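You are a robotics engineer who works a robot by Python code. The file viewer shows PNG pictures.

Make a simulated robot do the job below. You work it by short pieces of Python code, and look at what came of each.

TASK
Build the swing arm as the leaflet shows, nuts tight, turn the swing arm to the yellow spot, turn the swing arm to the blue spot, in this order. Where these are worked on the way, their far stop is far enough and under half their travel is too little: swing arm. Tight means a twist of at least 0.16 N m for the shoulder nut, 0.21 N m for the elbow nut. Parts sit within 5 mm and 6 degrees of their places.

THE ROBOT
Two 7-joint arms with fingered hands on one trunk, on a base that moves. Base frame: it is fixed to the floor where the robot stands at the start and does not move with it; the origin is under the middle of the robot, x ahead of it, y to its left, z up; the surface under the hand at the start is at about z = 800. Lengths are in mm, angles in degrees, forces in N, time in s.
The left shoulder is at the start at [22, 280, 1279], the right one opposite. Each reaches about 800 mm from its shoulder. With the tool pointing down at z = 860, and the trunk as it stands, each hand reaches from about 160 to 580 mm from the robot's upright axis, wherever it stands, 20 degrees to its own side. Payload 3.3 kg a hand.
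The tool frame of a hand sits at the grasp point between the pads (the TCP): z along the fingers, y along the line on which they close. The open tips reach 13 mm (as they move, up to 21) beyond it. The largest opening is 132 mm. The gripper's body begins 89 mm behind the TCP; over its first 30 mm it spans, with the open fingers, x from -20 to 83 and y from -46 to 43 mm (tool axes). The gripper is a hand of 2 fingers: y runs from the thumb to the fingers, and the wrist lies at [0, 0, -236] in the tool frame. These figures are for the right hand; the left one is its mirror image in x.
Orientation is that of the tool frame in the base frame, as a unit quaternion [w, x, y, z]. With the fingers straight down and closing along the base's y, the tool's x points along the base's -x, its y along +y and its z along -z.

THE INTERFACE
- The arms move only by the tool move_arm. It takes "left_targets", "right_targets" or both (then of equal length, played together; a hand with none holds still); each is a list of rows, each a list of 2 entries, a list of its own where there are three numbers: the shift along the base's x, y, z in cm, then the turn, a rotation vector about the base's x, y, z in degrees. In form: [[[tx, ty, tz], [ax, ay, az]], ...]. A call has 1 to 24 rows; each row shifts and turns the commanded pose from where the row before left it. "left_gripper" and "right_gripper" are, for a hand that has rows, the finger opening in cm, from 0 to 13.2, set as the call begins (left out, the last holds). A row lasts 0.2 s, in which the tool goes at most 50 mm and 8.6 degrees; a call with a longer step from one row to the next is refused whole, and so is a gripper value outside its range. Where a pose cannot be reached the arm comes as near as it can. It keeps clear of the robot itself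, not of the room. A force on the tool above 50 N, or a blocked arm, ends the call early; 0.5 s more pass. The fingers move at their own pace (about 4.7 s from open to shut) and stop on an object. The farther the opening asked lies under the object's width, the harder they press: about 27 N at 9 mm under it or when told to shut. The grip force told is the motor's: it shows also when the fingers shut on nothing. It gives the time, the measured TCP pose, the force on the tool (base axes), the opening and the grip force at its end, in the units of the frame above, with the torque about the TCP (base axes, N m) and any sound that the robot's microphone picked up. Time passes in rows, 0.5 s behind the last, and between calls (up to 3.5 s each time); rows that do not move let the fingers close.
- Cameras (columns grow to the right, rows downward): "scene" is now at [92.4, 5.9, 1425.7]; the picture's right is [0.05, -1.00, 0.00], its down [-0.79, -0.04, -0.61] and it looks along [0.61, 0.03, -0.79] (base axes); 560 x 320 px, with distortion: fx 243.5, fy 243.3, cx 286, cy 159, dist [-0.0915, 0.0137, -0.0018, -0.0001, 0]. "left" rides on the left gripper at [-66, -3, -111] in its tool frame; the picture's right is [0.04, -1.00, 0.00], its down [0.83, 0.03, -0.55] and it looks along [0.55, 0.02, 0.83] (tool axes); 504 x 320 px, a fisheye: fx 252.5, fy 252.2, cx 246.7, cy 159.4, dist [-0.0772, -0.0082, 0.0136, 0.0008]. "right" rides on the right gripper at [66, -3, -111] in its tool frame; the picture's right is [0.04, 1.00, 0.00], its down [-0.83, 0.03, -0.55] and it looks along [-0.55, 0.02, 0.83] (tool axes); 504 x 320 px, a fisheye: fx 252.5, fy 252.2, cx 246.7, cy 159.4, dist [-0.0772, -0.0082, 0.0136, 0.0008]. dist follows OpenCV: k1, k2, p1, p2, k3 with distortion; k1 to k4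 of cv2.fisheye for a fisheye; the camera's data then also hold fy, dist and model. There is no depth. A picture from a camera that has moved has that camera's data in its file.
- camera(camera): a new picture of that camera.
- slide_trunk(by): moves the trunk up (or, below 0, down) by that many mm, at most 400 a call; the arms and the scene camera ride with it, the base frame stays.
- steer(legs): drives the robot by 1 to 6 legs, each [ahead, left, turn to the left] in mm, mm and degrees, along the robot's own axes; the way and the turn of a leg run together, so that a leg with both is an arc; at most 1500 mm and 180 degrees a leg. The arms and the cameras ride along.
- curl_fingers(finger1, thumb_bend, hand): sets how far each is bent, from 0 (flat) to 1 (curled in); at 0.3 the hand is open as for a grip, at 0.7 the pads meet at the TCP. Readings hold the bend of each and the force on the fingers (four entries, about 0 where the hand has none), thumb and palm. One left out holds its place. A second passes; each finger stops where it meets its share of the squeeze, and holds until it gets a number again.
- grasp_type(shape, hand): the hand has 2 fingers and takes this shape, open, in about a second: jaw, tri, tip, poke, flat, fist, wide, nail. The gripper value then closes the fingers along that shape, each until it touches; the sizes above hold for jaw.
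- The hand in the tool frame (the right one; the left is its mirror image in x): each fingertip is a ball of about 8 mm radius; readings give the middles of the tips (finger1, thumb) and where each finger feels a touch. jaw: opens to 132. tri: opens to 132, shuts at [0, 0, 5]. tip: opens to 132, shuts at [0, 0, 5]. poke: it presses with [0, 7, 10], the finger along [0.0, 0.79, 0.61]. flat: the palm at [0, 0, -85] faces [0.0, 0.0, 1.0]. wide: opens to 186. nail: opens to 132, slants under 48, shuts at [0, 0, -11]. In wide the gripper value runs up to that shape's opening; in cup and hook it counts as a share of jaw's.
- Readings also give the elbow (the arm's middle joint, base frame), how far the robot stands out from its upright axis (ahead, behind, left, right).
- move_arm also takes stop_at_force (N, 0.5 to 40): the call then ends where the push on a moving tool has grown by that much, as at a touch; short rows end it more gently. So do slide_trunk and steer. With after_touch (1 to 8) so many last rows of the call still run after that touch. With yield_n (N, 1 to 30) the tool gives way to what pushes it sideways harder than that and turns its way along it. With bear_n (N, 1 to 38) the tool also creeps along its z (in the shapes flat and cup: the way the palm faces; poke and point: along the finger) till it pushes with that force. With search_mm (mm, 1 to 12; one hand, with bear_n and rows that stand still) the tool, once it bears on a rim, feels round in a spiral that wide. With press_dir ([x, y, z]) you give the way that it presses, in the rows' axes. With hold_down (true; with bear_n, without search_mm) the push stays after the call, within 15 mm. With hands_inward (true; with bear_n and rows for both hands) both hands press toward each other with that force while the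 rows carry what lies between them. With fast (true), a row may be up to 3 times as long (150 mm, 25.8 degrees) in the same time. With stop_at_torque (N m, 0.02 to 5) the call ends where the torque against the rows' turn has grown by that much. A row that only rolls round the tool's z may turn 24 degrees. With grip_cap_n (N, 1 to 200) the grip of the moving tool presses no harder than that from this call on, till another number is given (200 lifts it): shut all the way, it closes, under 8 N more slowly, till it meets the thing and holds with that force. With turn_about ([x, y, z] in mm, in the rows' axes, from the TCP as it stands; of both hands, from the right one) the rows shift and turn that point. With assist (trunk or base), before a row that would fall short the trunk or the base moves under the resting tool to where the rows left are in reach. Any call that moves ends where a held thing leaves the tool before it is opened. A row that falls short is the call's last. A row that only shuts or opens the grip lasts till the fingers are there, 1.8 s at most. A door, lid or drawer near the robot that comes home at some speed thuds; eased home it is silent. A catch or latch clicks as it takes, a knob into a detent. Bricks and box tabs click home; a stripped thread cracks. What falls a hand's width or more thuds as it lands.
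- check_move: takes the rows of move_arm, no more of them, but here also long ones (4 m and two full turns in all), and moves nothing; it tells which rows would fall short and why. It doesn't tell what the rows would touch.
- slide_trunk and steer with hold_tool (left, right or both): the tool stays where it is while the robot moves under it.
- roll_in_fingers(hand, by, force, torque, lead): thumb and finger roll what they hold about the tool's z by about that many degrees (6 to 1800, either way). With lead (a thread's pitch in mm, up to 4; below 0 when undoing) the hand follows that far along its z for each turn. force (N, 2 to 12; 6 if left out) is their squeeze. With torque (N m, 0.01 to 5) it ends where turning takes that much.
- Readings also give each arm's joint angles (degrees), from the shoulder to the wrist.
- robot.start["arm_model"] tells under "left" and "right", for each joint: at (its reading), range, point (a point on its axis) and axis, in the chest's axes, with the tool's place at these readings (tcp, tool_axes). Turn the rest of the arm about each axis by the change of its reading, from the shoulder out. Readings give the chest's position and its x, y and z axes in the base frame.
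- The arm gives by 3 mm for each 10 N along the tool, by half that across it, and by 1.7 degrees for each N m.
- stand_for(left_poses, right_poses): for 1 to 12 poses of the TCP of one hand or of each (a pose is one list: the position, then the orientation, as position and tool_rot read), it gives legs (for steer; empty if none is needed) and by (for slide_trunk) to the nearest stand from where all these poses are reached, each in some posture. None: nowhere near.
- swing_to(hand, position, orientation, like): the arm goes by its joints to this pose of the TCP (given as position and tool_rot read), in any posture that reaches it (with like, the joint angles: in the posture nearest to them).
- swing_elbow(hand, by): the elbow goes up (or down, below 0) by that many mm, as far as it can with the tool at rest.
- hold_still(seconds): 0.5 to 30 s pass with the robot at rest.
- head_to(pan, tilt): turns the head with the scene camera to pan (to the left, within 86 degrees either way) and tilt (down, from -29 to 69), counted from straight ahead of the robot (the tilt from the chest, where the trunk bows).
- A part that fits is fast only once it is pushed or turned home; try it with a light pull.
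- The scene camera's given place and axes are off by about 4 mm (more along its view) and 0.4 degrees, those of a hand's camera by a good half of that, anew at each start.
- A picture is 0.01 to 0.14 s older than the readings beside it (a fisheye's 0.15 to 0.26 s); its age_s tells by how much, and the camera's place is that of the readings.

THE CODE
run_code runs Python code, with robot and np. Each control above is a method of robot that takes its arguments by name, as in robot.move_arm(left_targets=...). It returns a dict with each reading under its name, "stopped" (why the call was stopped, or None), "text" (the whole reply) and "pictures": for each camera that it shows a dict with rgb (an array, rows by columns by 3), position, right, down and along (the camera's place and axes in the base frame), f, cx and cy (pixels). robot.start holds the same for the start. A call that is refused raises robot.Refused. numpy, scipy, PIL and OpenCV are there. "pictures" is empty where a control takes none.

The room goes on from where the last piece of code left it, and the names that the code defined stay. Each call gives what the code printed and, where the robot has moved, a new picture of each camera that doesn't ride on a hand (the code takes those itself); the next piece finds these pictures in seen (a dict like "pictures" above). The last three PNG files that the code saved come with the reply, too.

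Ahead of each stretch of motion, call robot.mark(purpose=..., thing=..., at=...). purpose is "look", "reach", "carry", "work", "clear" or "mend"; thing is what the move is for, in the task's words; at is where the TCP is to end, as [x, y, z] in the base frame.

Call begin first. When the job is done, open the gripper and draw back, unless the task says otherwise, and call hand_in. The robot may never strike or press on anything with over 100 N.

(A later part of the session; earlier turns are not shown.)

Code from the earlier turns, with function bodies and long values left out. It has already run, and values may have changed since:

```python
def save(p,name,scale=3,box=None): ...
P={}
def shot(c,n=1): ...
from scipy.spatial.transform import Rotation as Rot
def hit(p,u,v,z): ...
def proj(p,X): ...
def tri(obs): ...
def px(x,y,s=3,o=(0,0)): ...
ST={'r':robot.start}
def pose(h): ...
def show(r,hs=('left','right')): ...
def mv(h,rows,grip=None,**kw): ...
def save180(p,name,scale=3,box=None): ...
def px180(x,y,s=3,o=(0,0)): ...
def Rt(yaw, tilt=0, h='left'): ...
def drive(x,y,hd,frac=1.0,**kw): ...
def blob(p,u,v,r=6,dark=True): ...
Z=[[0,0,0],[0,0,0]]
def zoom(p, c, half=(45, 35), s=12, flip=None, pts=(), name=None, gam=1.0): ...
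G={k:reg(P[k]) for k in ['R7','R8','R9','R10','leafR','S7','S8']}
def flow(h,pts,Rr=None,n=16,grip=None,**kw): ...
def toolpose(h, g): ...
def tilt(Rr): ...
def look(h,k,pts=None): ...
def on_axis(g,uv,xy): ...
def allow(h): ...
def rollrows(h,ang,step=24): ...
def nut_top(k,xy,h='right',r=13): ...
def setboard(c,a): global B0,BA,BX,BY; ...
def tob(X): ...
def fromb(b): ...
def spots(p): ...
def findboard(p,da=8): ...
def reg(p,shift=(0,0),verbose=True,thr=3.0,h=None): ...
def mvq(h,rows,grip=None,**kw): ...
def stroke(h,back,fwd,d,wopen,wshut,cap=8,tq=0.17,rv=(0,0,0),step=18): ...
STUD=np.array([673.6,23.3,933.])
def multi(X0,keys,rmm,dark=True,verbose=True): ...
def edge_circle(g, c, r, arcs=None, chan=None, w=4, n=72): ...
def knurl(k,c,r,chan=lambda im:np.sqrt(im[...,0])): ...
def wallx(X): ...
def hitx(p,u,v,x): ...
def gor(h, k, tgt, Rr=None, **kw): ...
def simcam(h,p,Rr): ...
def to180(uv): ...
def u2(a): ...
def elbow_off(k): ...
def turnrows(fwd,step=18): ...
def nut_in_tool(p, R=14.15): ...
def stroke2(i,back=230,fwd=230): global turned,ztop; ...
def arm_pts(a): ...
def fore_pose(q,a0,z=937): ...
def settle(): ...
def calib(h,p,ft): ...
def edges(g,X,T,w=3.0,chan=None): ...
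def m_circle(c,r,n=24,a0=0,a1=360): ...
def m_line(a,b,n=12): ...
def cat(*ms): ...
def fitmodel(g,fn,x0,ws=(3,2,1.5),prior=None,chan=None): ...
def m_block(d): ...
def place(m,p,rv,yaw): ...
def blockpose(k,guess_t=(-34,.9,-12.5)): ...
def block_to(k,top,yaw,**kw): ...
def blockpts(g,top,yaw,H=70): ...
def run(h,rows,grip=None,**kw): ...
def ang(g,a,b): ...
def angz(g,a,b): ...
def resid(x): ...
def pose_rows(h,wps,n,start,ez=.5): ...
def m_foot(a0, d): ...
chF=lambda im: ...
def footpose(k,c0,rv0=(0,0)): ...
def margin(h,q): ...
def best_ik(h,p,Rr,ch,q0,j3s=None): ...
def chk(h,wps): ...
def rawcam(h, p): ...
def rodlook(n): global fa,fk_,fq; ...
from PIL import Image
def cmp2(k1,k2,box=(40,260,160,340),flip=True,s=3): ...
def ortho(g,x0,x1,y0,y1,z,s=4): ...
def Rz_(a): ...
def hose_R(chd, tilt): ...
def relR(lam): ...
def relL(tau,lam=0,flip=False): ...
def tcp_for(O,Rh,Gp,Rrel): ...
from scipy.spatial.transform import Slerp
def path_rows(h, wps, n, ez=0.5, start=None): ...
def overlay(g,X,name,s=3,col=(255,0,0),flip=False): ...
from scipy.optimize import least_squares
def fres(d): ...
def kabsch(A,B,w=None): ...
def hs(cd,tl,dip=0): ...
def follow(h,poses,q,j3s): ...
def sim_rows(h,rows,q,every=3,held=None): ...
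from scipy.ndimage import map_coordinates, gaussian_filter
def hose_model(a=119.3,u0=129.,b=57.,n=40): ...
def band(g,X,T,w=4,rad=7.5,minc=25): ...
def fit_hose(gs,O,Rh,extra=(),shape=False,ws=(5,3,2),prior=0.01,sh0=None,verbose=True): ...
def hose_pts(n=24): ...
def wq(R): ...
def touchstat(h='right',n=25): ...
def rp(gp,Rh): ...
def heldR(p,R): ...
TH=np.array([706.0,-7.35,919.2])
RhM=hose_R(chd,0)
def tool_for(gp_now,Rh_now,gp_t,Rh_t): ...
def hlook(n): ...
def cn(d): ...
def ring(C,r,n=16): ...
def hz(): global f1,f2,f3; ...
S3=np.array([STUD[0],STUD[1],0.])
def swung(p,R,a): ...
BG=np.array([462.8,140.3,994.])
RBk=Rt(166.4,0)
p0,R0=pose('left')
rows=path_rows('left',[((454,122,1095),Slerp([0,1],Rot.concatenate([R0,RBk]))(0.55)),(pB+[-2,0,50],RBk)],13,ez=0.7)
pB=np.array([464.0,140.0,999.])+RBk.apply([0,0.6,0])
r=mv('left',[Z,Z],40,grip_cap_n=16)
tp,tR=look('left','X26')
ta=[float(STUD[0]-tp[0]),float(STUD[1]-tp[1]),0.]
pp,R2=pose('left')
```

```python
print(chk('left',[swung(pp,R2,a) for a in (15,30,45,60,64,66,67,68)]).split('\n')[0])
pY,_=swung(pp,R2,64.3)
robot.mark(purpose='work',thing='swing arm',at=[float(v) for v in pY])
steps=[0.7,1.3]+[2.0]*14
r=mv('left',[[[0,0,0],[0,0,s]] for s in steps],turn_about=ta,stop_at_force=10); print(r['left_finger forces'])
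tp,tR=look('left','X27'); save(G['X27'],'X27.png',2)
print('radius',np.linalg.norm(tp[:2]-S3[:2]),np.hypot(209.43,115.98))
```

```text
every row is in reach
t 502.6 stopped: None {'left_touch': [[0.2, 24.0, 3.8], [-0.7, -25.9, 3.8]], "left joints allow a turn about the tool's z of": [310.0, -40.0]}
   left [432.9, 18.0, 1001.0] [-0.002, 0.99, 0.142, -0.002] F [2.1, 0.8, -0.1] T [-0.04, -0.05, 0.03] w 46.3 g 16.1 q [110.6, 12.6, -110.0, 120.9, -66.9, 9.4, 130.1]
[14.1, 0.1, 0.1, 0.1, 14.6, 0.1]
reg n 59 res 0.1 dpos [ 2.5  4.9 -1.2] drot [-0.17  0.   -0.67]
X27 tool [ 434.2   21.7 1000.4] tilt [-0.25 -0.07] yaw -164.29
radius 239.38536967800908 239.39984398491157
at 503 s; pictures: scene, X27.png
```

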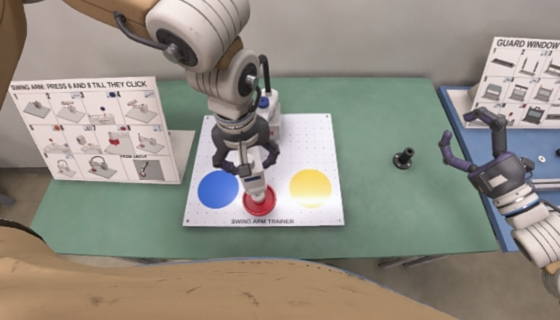

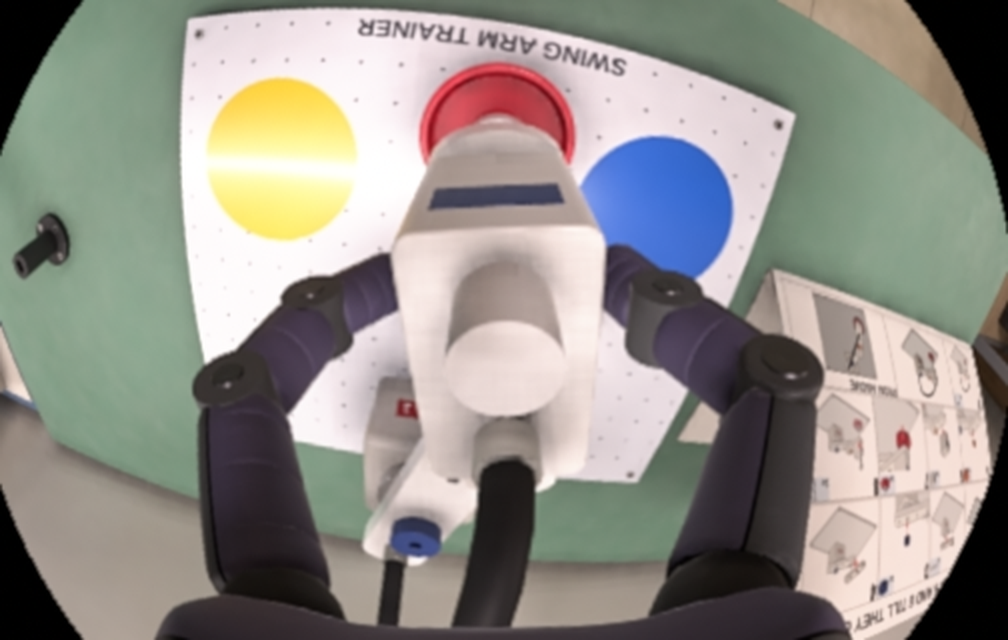

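```python
ta2=[float(v) for v in Rz_(30).apply(np.array(ta)*0.998)]
steps=[1.5]+[2.1]*14+[1.3,0.9,0.6,0.5,0.5,0.5,0.5,0.5,0.5]
print(30+sum(steps))
r=mv('left',[[[0,0,0],[0,0,s]] for s in steps],turn_about=ta2,stop_at_force=6); print(r['left_finger forces'])
settle(); show(ST['r'],('left',))
tp,tR=look('left','X28'); save(G['X28'],'X28.png',3)
print('az',np.degrees(np.arctan2(*(tp-S3)[1::-1]))%360)
P['s28']=shot('scene',5); save(P['s28'],'s28.png',3)
P['W28']=shot('right',5); Image.fromarray(np.clip(P['W28']['rgb'],0,255).astype(np.uint8)).resize((1512,960),Image.BICUBIC).rotate(-90,expand=True).save('W28.png')
```

```text
66.7
t 510.0 stopped: None {'left_touch': [[0.0, 23.3, 3.7], [0.4, -27.7, 5.4]], "left joints allow a turn about the tool's z of": [50.0, -20.0]}
   left [481.9, -121.2, 1000.2] [-0.004, 0.895, 0.445, -0.003] F [-3.0, 5.9, 2.2] T [0.1, 0.11, -0.06] w 45.5 g 16.1 q [105.9, -14.2, -109.6, 75.3, -71.0, 20.7, 150.2]
[13.1, 0.1, 0.1, 0.0, 17.8, 0.1]
t 510.5 stopped: None {'left_mean force': [-1.11, 5.22, 1.71], 'left_touch': [[0.2, 22.6, 4.7], [0.0, -27.3, 4.4]], 'right_mean force': [0.0, 0.08, -0.26]}
   left [482.0, -121.4, 1000.2] [-0.005, 0.895, 0.445, -0.002] F [-1.0, 5.4, 0.9] T [0.08, 0.13, -0.01] w 45.4 g 15.9 q [105.9, -14.3, -109.6, 75.2, -71.1, 20.8, 150.2]
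reg n 63 res 0.08 dpos [2.8 2.5 0.1] drot [-0.09  0.01  0.27]
X28 tool [ 483.7 -121.2  999.5] tilt [-0.46  0.27] yaw -126.93
az 217.27372649638673
at 511 s; pictures: scene, X28.png, s28.png, W28.png
```

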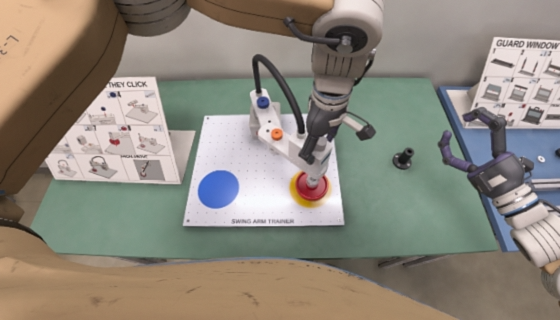

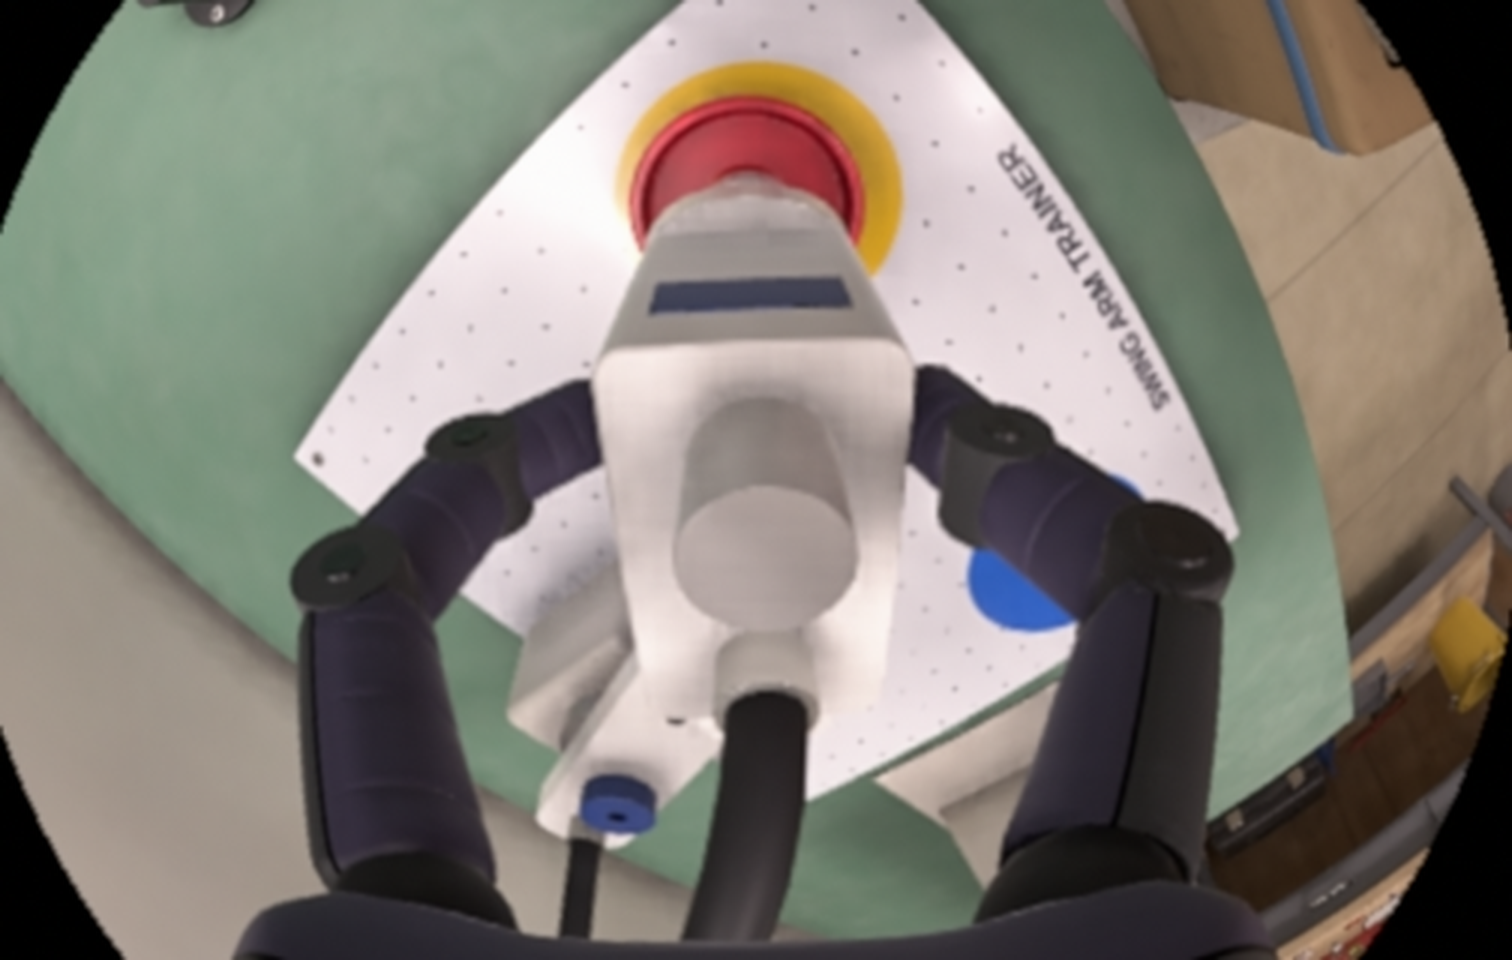

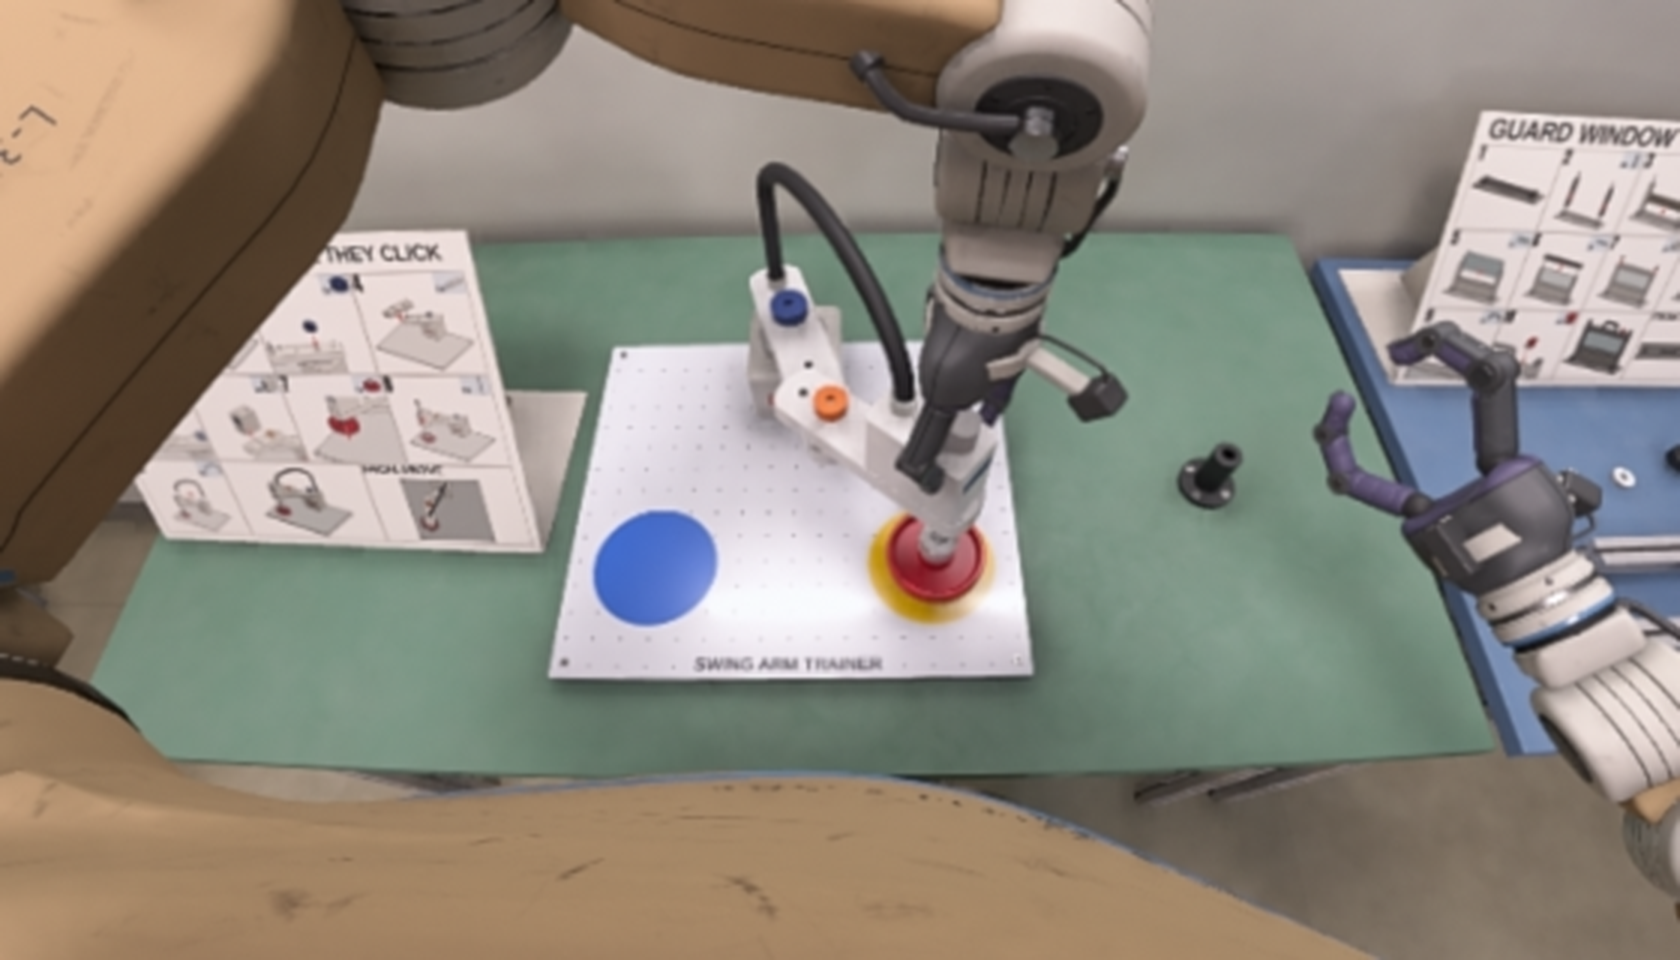

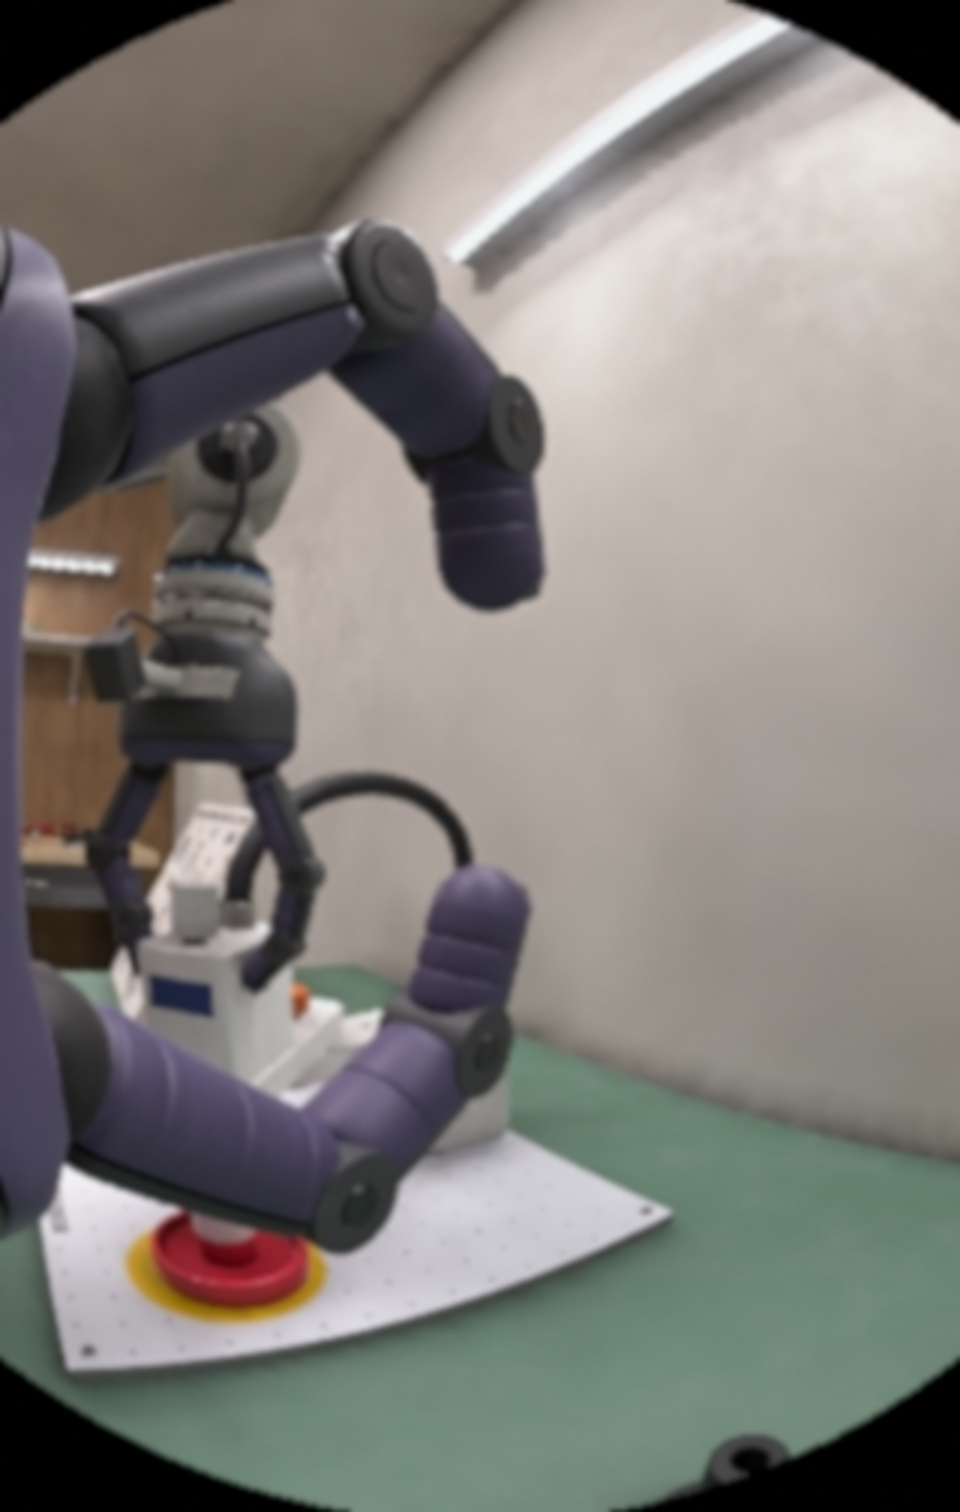

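```python
ta3=Rz_(66.7).apply(np.array(ta)*0.998)
robot.mark(purpose='work',thing='swing arm',at=[462.3,140.3,1000.])
steps=[0.8,1.6]+[3.0]*20+[1.6,0.9]; tot=sum(steps); print(tot)
r=mv('left',[[[0,0,0],[0,0,-s]] for s in steps],turn_about=[float(v) for v in ta3],stop_at_force=13); print(r['left_finger forces'])
if r['stopped'] is None:
    ta4=Rz_(-tot).apply(ta3)
    r=mv('left',[[[0,0,0],[0,0,-0.4]]]*10,turn_about=[float(v) for v in ta4],stop_at_force=5); print(r['left_finger forces'])
settle(); show(ST['r'],('left',))
tp,tR=look('left','X29'); save(G['X29'],'X29.png',2)
print('az',np.degrees(np.arctan2(*(tp-S3)[1::-1]))%360,'start',np.degrees(np.arctan2(115.98,-209.43)))
cmp2('X26','X29',box=(0,300,170,330),flip=False,s=3)
```

```text
64.9
t 522.0 stopped: None {'left_touch': [[-0.7, 25.4, 4.2], [-0.3, -24.7, 3.8]], "left joints allow a turn about the tool's z of": [260.0, -90.0]}
   left [460.4, 133.3, 1000.2] [-0.001, 0.994, -0.106, -0.004] F [-0.2, -0.4, 0.2] T [-0.01, 0.03, -0.05] w 45.4 g 15.7 q [114.1, 35.3, -117.6, 127.7, -67.9, 7.4, 83.9]
[14.7, 0.0, 0.0, 0.1, 14.6, 0.0]
t 524.5 stopped: stopped in row 10 (left hand): the force on the tool changed by as much as was asked; the commanded pose now lies on the row's line, as far along as the tool got {'left_touch': [[0.1, 24.3, 5.8], [-0.4, -26.1, 4.2]], "left joints allow a turn about the tool's z of": [250.0, -90.0], 'stopped in row 10 (left hand)': "the force on the tool changed by as much as was asked; the commanded pose now lies on the row's line, as far along as the tool got"}
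   left [464.9, 143.3, 1000.9] [0.0, 0.991, -0.133, -0.002] F [-2.2, 1.4, 1.4] T [0.04, -0.03, -0.02] w 45.3 g 15.3 q [115.1, 36.6, -119.7, 126.8, -67.0, 7.5, 78.4]
[14.2, 0.0, 0.0, 0.0, 15.0, 0.1]
t 525.0 stopped: None {'left_mean force': [-2.49, 0.78, 0.07], 'left_touch': [[0.0, 23.9, 5.7], [0.1, -25.9, 4.1]], 'right_mean force': [0.22, 0.17, -0.01]}
   left [464.5, 143.2, 1001.1] [-0.001, 0.991, -0.136, -0.004] F [-3.1, 0.9, 0.3] T [-0.04, -0.02, 0.02] w 45.3 g 14.9 q [115.2, 36.7, -119.7, 126.6, -67.1, 7.8, 77.7]
reg n 59 res 0.07 dpos [ 2.  -2.8 -1. ] drot [-0.13 -0.04  0.49]
X29 tool [ 465.8  142.7 1000.3] tilt [-0.33 -0.  ] yaw 164.69
az 150.1285380874952 start 151.02280467727616
at 525 s; pictures: scene, X29.png, cmp.png
```

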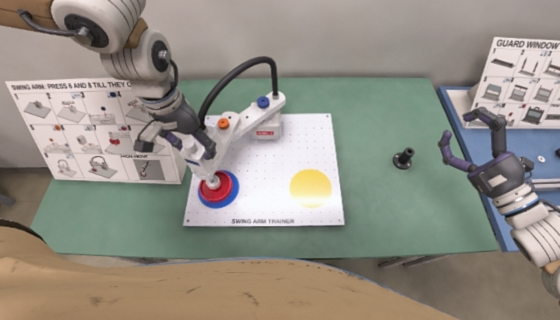

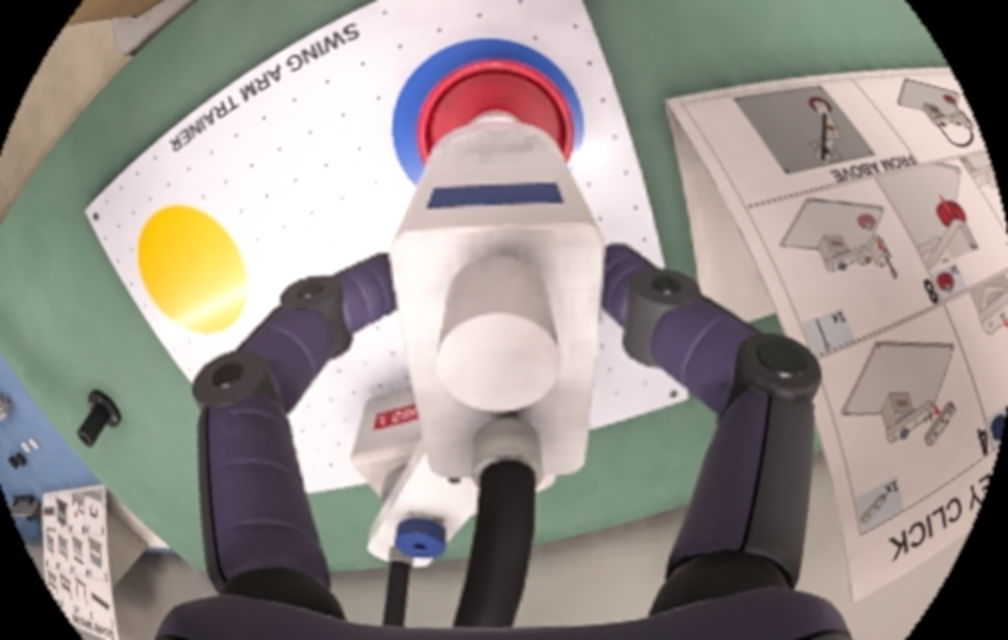

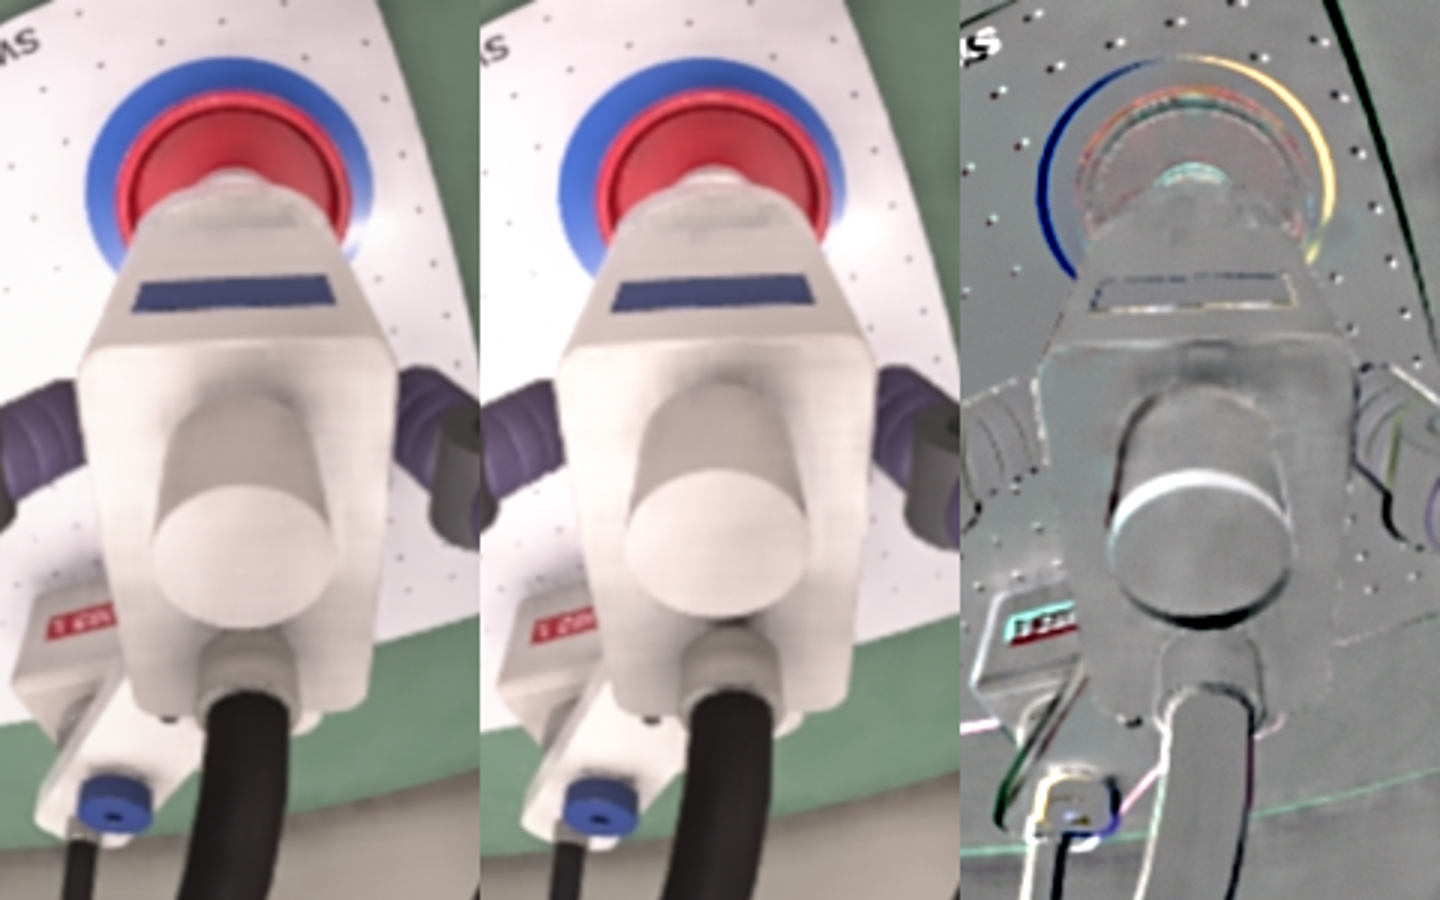

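```python
pp,R2=pose('left')
robot.mark(purpose='clear',thing='swing arm',at=[440.,160.,1150.])
r=mv('left',[Z],68,grip_cap_n=200)
rows=path_rows('left',[(pp+[-2,0,55],R2),((440,160,1150),R2)],10,ez=0.8)
r=run('left',rows); settle()
tp,tR=look('left','X30'); save180(G['X30'],'X30.png',3)
P['s30']=shot('scene',6); G['s30']=reg(P['s30']); save(G['s30'],'s30.png',3)
P['W30']=shot('right',5); im=Image.fromarray(np.clip(P['W30']['rgb'][120:320,230:480],0,255).astype(np.uint8)); im.resize((1250,1000),Image.BICUBIC).rotate(-90,expand=True).save('W30.png')
```

```text
t 526.2 stopped: None {'left_mean force': [-0.92, -0.35, -0.01], 'right_mean force': [-0.11, 0.28, 0.17], "left joints allow a turn about the tool's z of": [250.0, -90.0]}
   left [464.8, 143.3, 1000.8] [0.001, 0.991, -0.136, -0.002] F [0.4, -0.7, -0.6] T [0.02, -0.02, 0.03] w 67.6 g 0.0 q [115.2, 36.7, -119.7, 126.7, -67.1, 7.6, 77.7]
left max step mm/deg 21.1 0.1
t 528.6 stopped: None {"left joints allow a turn about the tool's z of": [250.0, -90.0]}
   left [440.1, 160.9, 1151.0] [0.001, 0.991, -0.136, -0.002] F [0.4, 0.3, 0.1] T [-0.01, 0.01, 0.02] w 67.7 g 0.1 q [145.1, 40.8, -117.9, 130.9, -71.7, 37.0, 77.4]
   leaflet clearance 234 elbow [347.0, 355.1, 1476.5]
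reg n 74 res 0.12 dpos [ 1.9 -3.2  0.1] drot [0.08 0.04 0.32]
X30 tool [ 441.2  160.7 1149.8] tilt [-0.3   0.14] yaw 164.51
reg n 66 res 0.11 dpos [1.1 3.4 3.5] drot [ 0.37 -0.06 -0.05]
at 529 s; pictures: scene, X30.png, s30.png, W30.png
```

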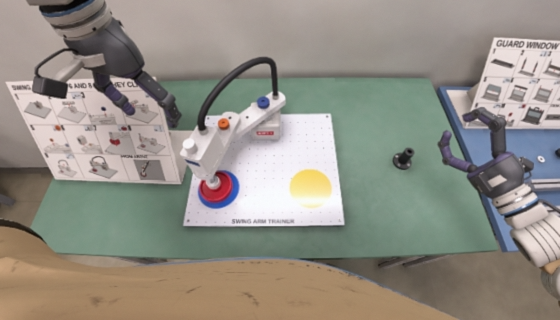

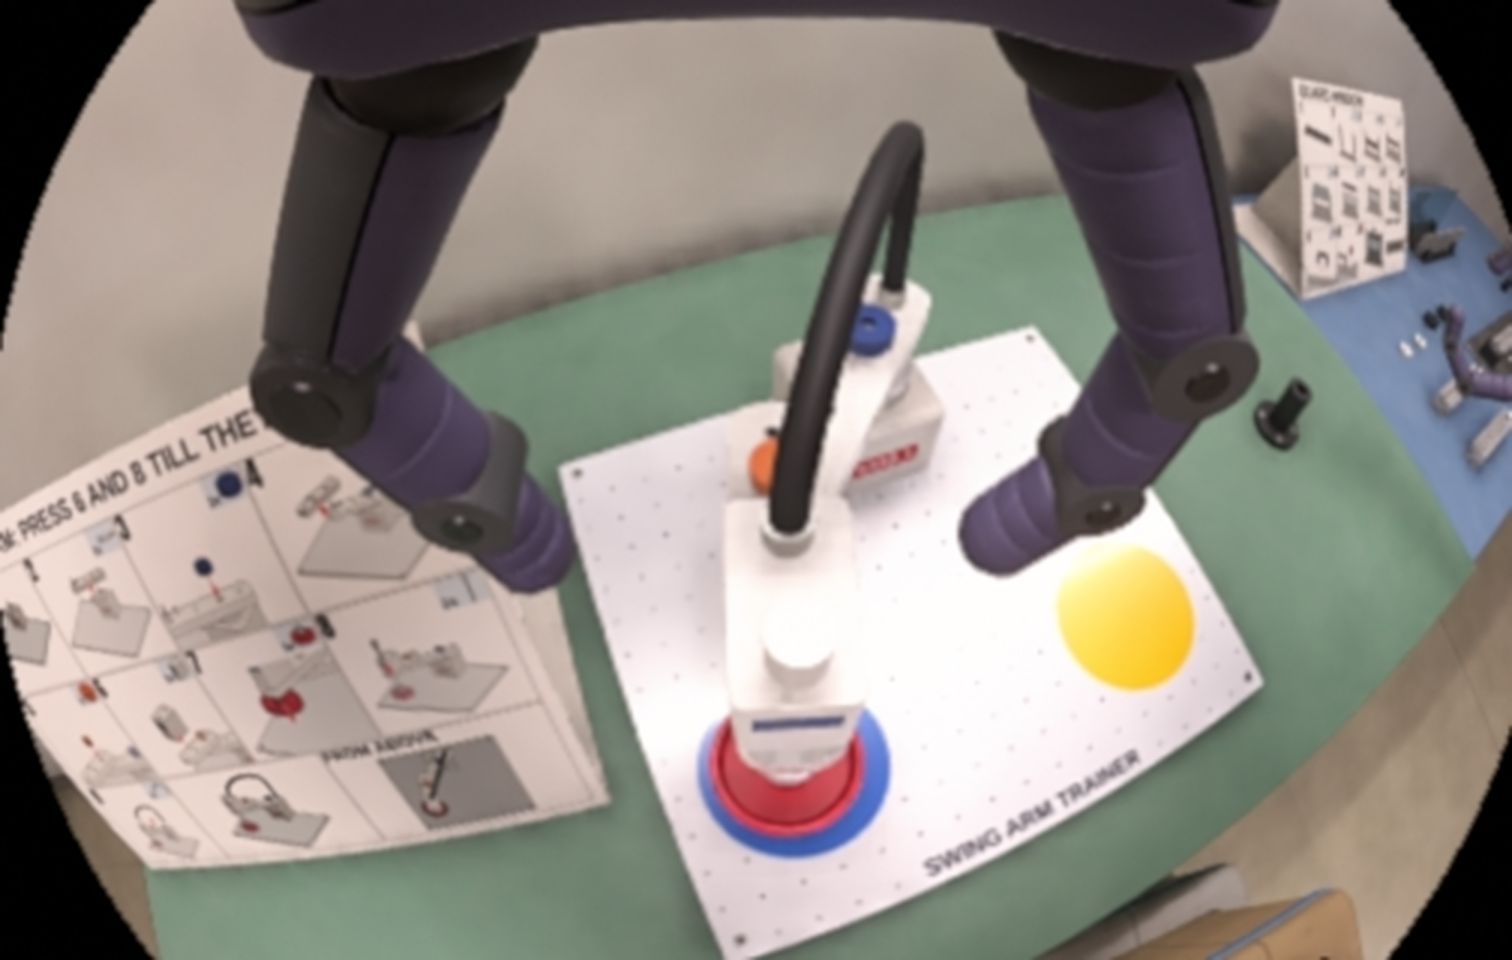

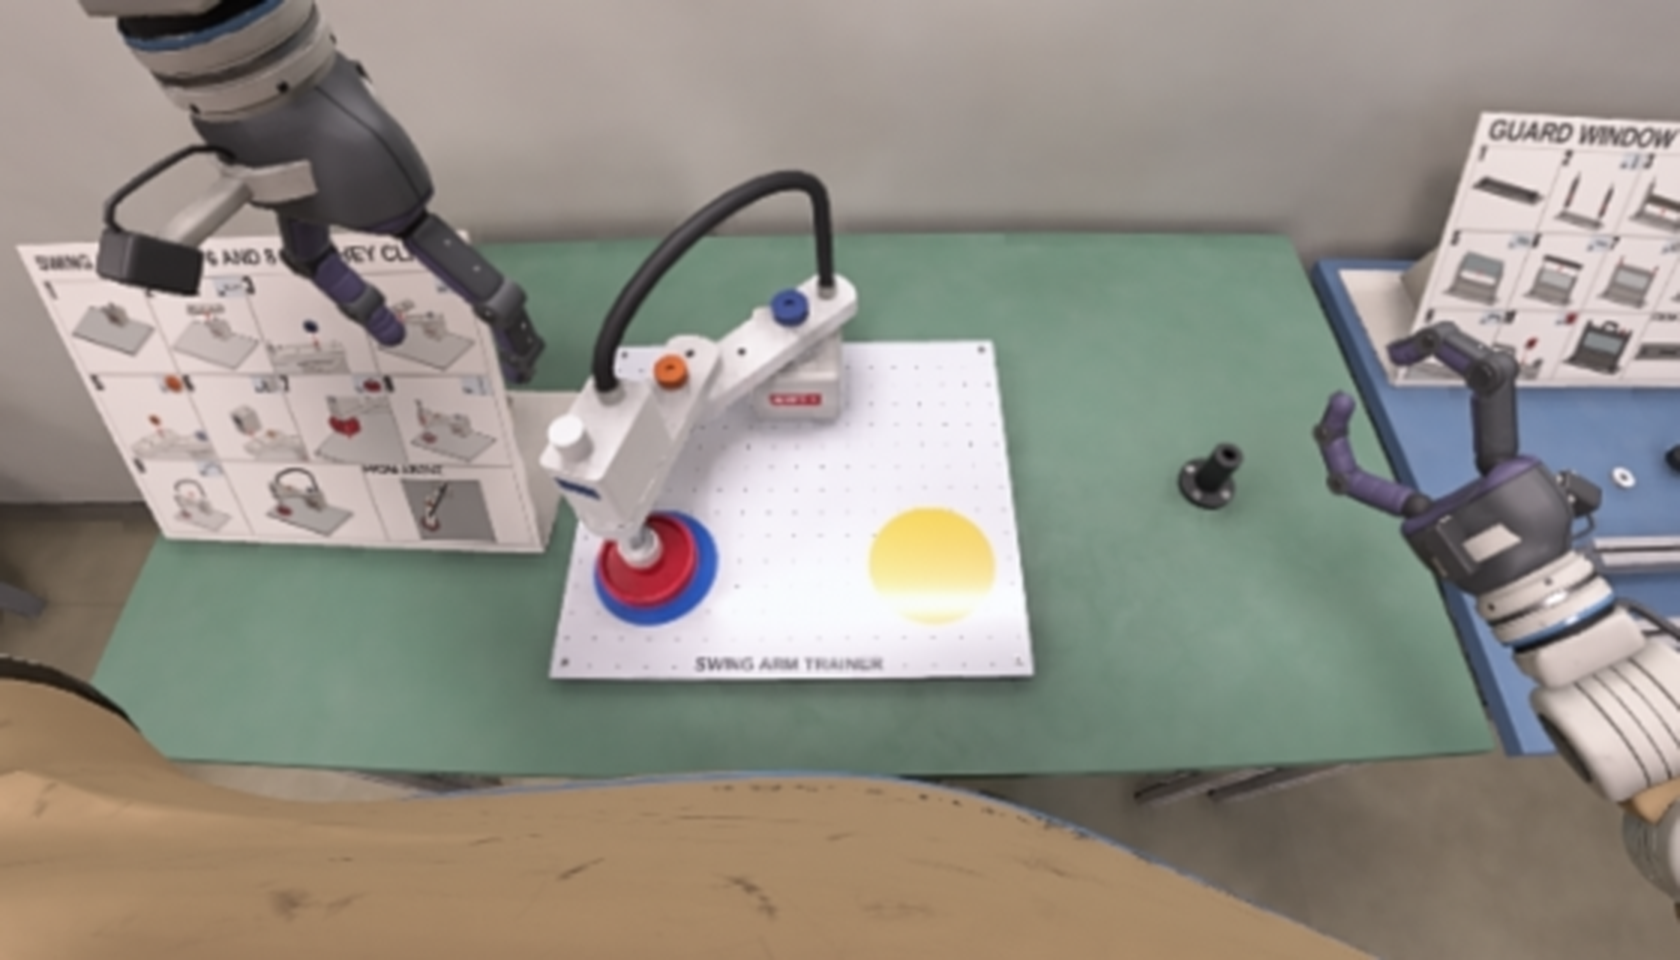

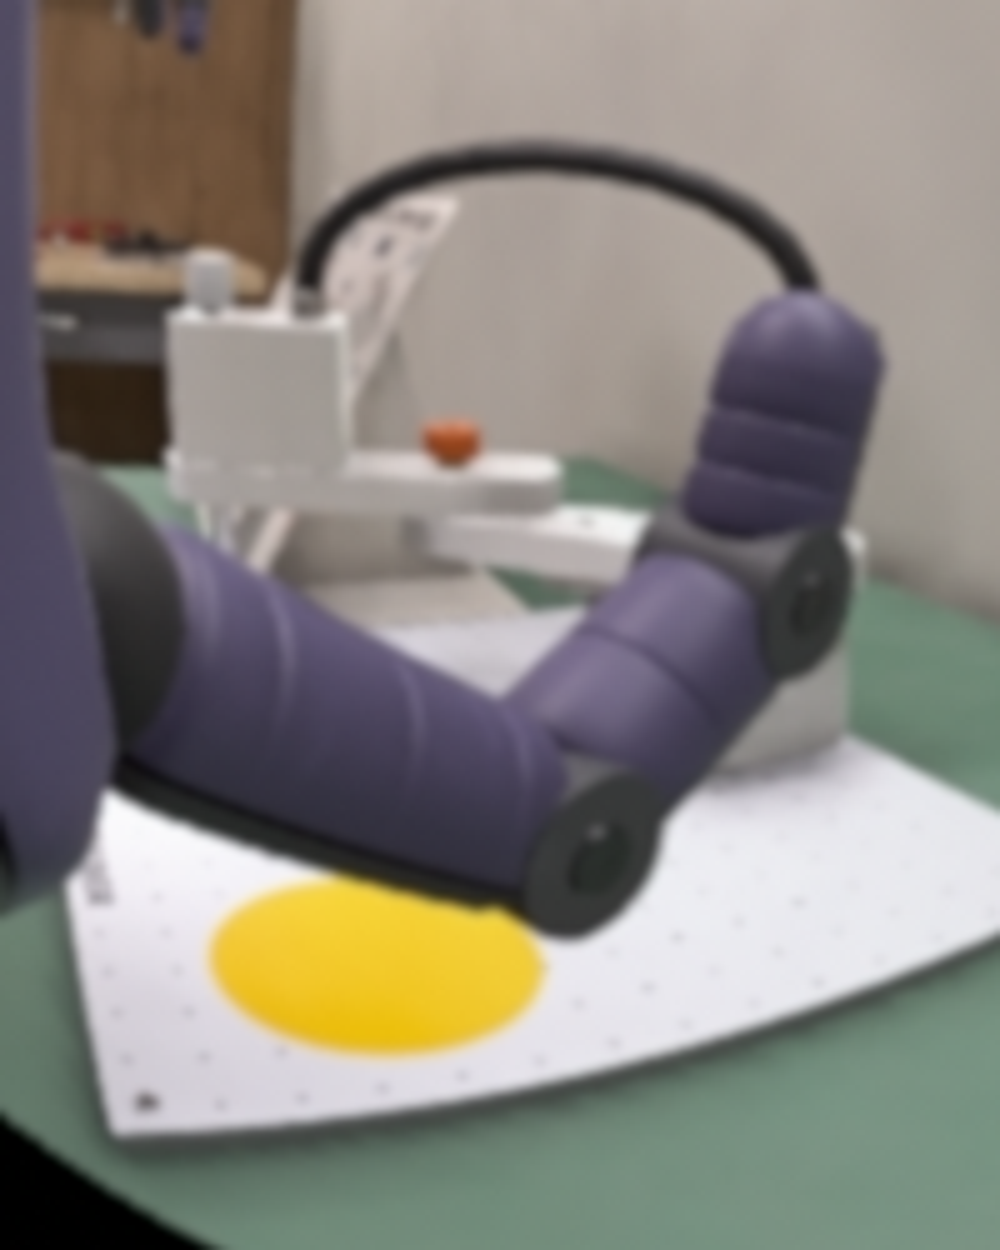

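```python
gs,gl=G['s30'],G['X30']
def ang(v): return np.degrees(np.arctan2(v[1],v[0]))%360
for k in ('s25','s30'):
    g=G[k]
    m=hit(g,*blob(g,*px(741,351),3)[:2],919.2); f_=hit(g,*blob(g,*px(689,352),3)[:2],939)
    print(k,'upper arm hole',m.round(1),'heading',ang(m-S3).round(1),'forearm tail hole',f_.round(1))
K,res=tri([(gs,*px(566,433)),(gl,*px180(799,633))]); print('knob top',K,res,'az',ang(K-S3).round(1),'r',np.linalg.norm((K-S3)[:2]).round(1))
O5,Rh5,_=fit_hose([gs,gl],TH-[0,0,22],RhM,prior=0.02)
print('hose lean out of plane',np.degrees(np.arcsin(Rh5.apply([0,0,1])[2])).round(1))
f=zoom(gs,(232,132),(62,82),7,name='fin.png')
print(ST['r']['left_width'],ST['r']['right_width'])
```

```text
s25 upper arm hole [629.8  65.  919.2] heading 136.4 forearm tail hole [609.5 105.  939. ]
s30 upper arm hole [630.2  64.5 919.2] heading 136.5 forearm tail hole [609.6 105.1 939. ]
knob top [ 462.7  143.5 1033.8] [array([ 0.2, -0.4]), array([ 0.1, -0.9])] az 150.3 r 242.7
n [50, 23] res 0.06 rad [np.float64(7.31), np.float64(7.52)] shape [119.2 121.   66. ] 
  long tip [704.2  -7.7 901.5] short tip [510.8 130.9 993.6] apex [ 608.5   61.8 1089. ] c [-0.814  0.581  0.004] u [0.007 0.002 1.   ]
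hose lean out of plane -0.3
67.7 40.3
at 529 s; pictures: fin.png
```

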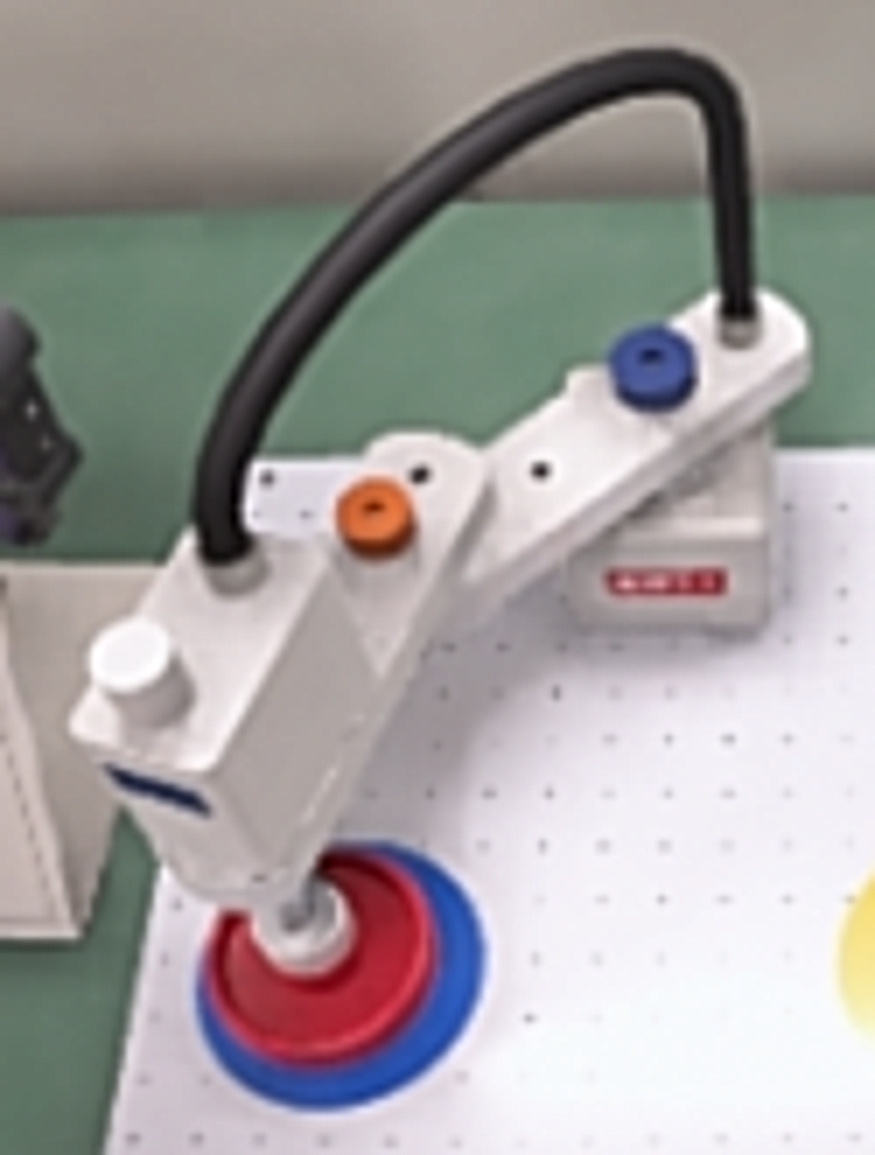

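```python
def ring_fit(g,c0,r0,z,chanf,a0,a1,w=4,fixr=False):
    im=chanf(g['rgb'].astype(float)); A=np.radians(np.linspace(a0,a1,50)); x=np.array([c0[0],c0[1],r0])
    for it in range(3):
        pts=[]
        for a in A:
            s=np.arange(-w,w,0.1); X=np.c_[x[0]+(x[2]+s)*np.cos(a),x[1]+(x[2]+s)*np.sin(a),np.full(len(s),z)]; uv=proj(g,X)
            pr=map_coordinates(im,[uv[:,1],uv[:,0]],order=3,prefilter=False); d=np.gradient(pr); pts.append(X[d.argmin(),:2])
        pts=np.array(pts); x=least_squares(lambda x:np.r_[np.linalg.norm(pts-x[:2],axis=1)-x[2],(100 if fixr else 0)*(x[2]-r0)],x,loss='soft_l1',f_scale=0.3).x
    return x.round(2)
blue=lambda a:a[...,2]-a[...,0]; red=lambda a:a[...,0]-a[...,2]
print('spot',ring_fit(G['X27'],(461.4,138.8),53,812,blue,90,280),ring_fit(G['X25'],(461.4,138.8),53,812,blue,110,260),ring_fit(G['X30'],(461.4,138.8),53,812,blue,90,260))
for k in ('X25','X26','X29','X30'):
    print(k,'foot rim',ring_fit(G[k],(463,141),39.5,830,red,85,250,w=5))
print('yellow: foot',ring_fit(G['X28'],(481,-121),39.5,830,lambda a:a[...,0]-a[...,1],150,315,w=5))
for k in ('s25','s30'):
    print(k,ring_fit(G[k],(463,141),38,815,red,140,290,w=5))
```

```text
spot [461.42 138.81  57.81] [461.94 138.69  58.28] [461.82 138.87  58.22]
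X25 foot rim [461.68 140.67  44.43]
X26 foot rim [461.72 140.64  44.44]
X29 foot rim [461.87 143.74  44.44]
X30 foot rim [461.55 143.88  44.56]
yellow: foot [ 480.96 -119.63   44.68]
s25 [462.69 140.17  43.58]
s30 [462.89 143.72  43.97]
at 529 s; pictures: none, as the robot has not moved
```

```python
pp,R2=pose('left')
robot.mark(purpose='mend',thing='swing arm',at=[464.8,143.3,1000.8])
rows=path_rows('left',[((463,144,1056),R2),((464.8,143.3,1000.8),R2)],11,ez=0.9)
r=run('left',rows,62)
r=mv('left',[Z,Z],40,grip_cap_n=16); print(r['left_fingertips'],r['left_finger forces'])
tp,tR=look('left','X31'); print('foot',ring_fit(G['X31'],(462,143),44,830,red,85,250,w=4))
EL=np.array([578.8,112.8]); te=[float(EL[0]-tp[0]),float(EL[1]-tp[1]),0.]
r=mv('left',[[[0,0,0],[0,0,0.36]]]*5,turn_about=te,stop_at_force=8)
settle(); show(ST['r'],('left',))
tp,tR=look('left','X32'); print('foot',ring_fit(G['X32'],(462,141),44,830,red,85,250,w=4))
P['s32']=shot('scene',6); G['s32']=reg(P['s32'])
for k in ('s25','s30','s32'):
    g=G[k]; m=hit(g,*blob(g,*px(741,351),3)[:2],919.2); f_=hit(g,*blob(g,*px(689,352),3)[:2],939)
    print(k,'upper arm heading',ang(m-S3).round(1),'forearm tail hole',f_.round(1),'elbow nut',ring_fit(g,EL,14,950,lambda a:a[...,0]-a[...,2],0,353,w=5))
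cmp2('X26','X32',box=(0,300,170,330),flip=False,s=3)
```

```text
left max step mm/deg 20.0 0.0
t 531.6 stopped: None {"left joints allow a turn about the tool's z of": [250.0, -90.0]}
   left [465.3, 143.7, 998.9] [-0.001, 0.991, -0.137, -0.003] F [0.1, -0.4, -0.2] T [0.02, 0.02, -0.02] w 61.2 g 0.1 q [119.0, 34.5, -126.1, 126.8, -61.5, 8.2, 78.2]
   leaflet clearance 146 elbow [426.8, 318.9, 1397.3]
t 532.8 stopped: None {'left_mean force': [0.12, 0.34, -0.12], 'left_touch': [[0.4, 25.8, 4.7], [0.1, -23.8, 3.8]], 'right_mean force': [-0.01, 0.06, -0.02], "left joints allow a turn about the tool's z of": [250.0, -90.0]}
   left [465.3, 143.8, 998.8] [-0.001, 0.991, -0.137, -0.003] F [-0.1, -0.4, 0.5] T [-0.03, 0.01, 0.04] w 45.1 g 16.0 q [119.1, 34.6, -126.1, 126.9, -61.4, 8.1, 78.2]
[[0.0, 31.3, 4.8], [-0.9, -30.0, 3.4]] [14.8, 0.0, 0.0, 0.0, 15.0, 0.0]
reg n 60 res 0.07 dpos [ 3.3 -1.1 -1.9] drot [-0.01  0.05  0.1 ]
X31 tool [466.7 142.8 998.4] tilt [-0.39  0.07] yaw 164.49
foot [461.95 143.73  44.41]
t 534.3 stopped: None {'left_touch': [[0.5, 25.3, 5.0], [0.3, -25.2, 4.7]], "left joints allow a turn about the tool's z of": [250.0, -90.0]}
   left [463.9, 140.4, 999.0] [-0.001, 0.993, -0.122, -0.006] F [-1.4, 1.0, 0.3] T [0.0, 0.01, -0.07] w 45.1 g 15.4 q [118.8, 33.8, -125.6, 126.6, -61.6, 8.5, 80.3]
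t 534.8 stopped: None {'left_mean force': [-1.47, 1.79, -0.17], 'left_touch': [[0.0, 25.2, 5.4], [0.0, -24.9, 4.2]], 'right_mean force': [-0.17, -0.23, -0.22]}
   left [463.9, 140.3, 999.1] [-0.001, 0.993, -0.122, -0.006] F [-2.6, 1.7, -0.3] T [-0.01, -0.01, -0.04] w 45.1 g 14.7 q [118.8, 33.8, -125.6, 126.6, -61.6, 8.5, 80.4]
reg n 55 res 0.07 dpos [ 2.2 -2.2 -0.1] drot [0.02 0.03 0.24]
X32 tool [465.3 139.2 998.6] tilt [-0.65  0.16] yaw 166.03
foot [460.96 140.47  44.5 ]
reg n 66 res 0.12 dpos [1.2 3.2 3.2] drot [ 0.37 -0.06 -0.02]
s25 upper arm heading 136.4 forearm tail hole [609.5 105.  939. ] elbow nut [583.14 114.56  14.2 ]
s30 upper arm heading 136.5 forearm tail hole [609.6 105.1 939. ] elbow nut [583.56 114.86  14.09]
s32 upper arm heading 137.0 forearm tail hole [609.  103.9 939. ] elbow nut [581.82 113.23  14.41]
at 535 s; pictures: scene, cmp.png
```

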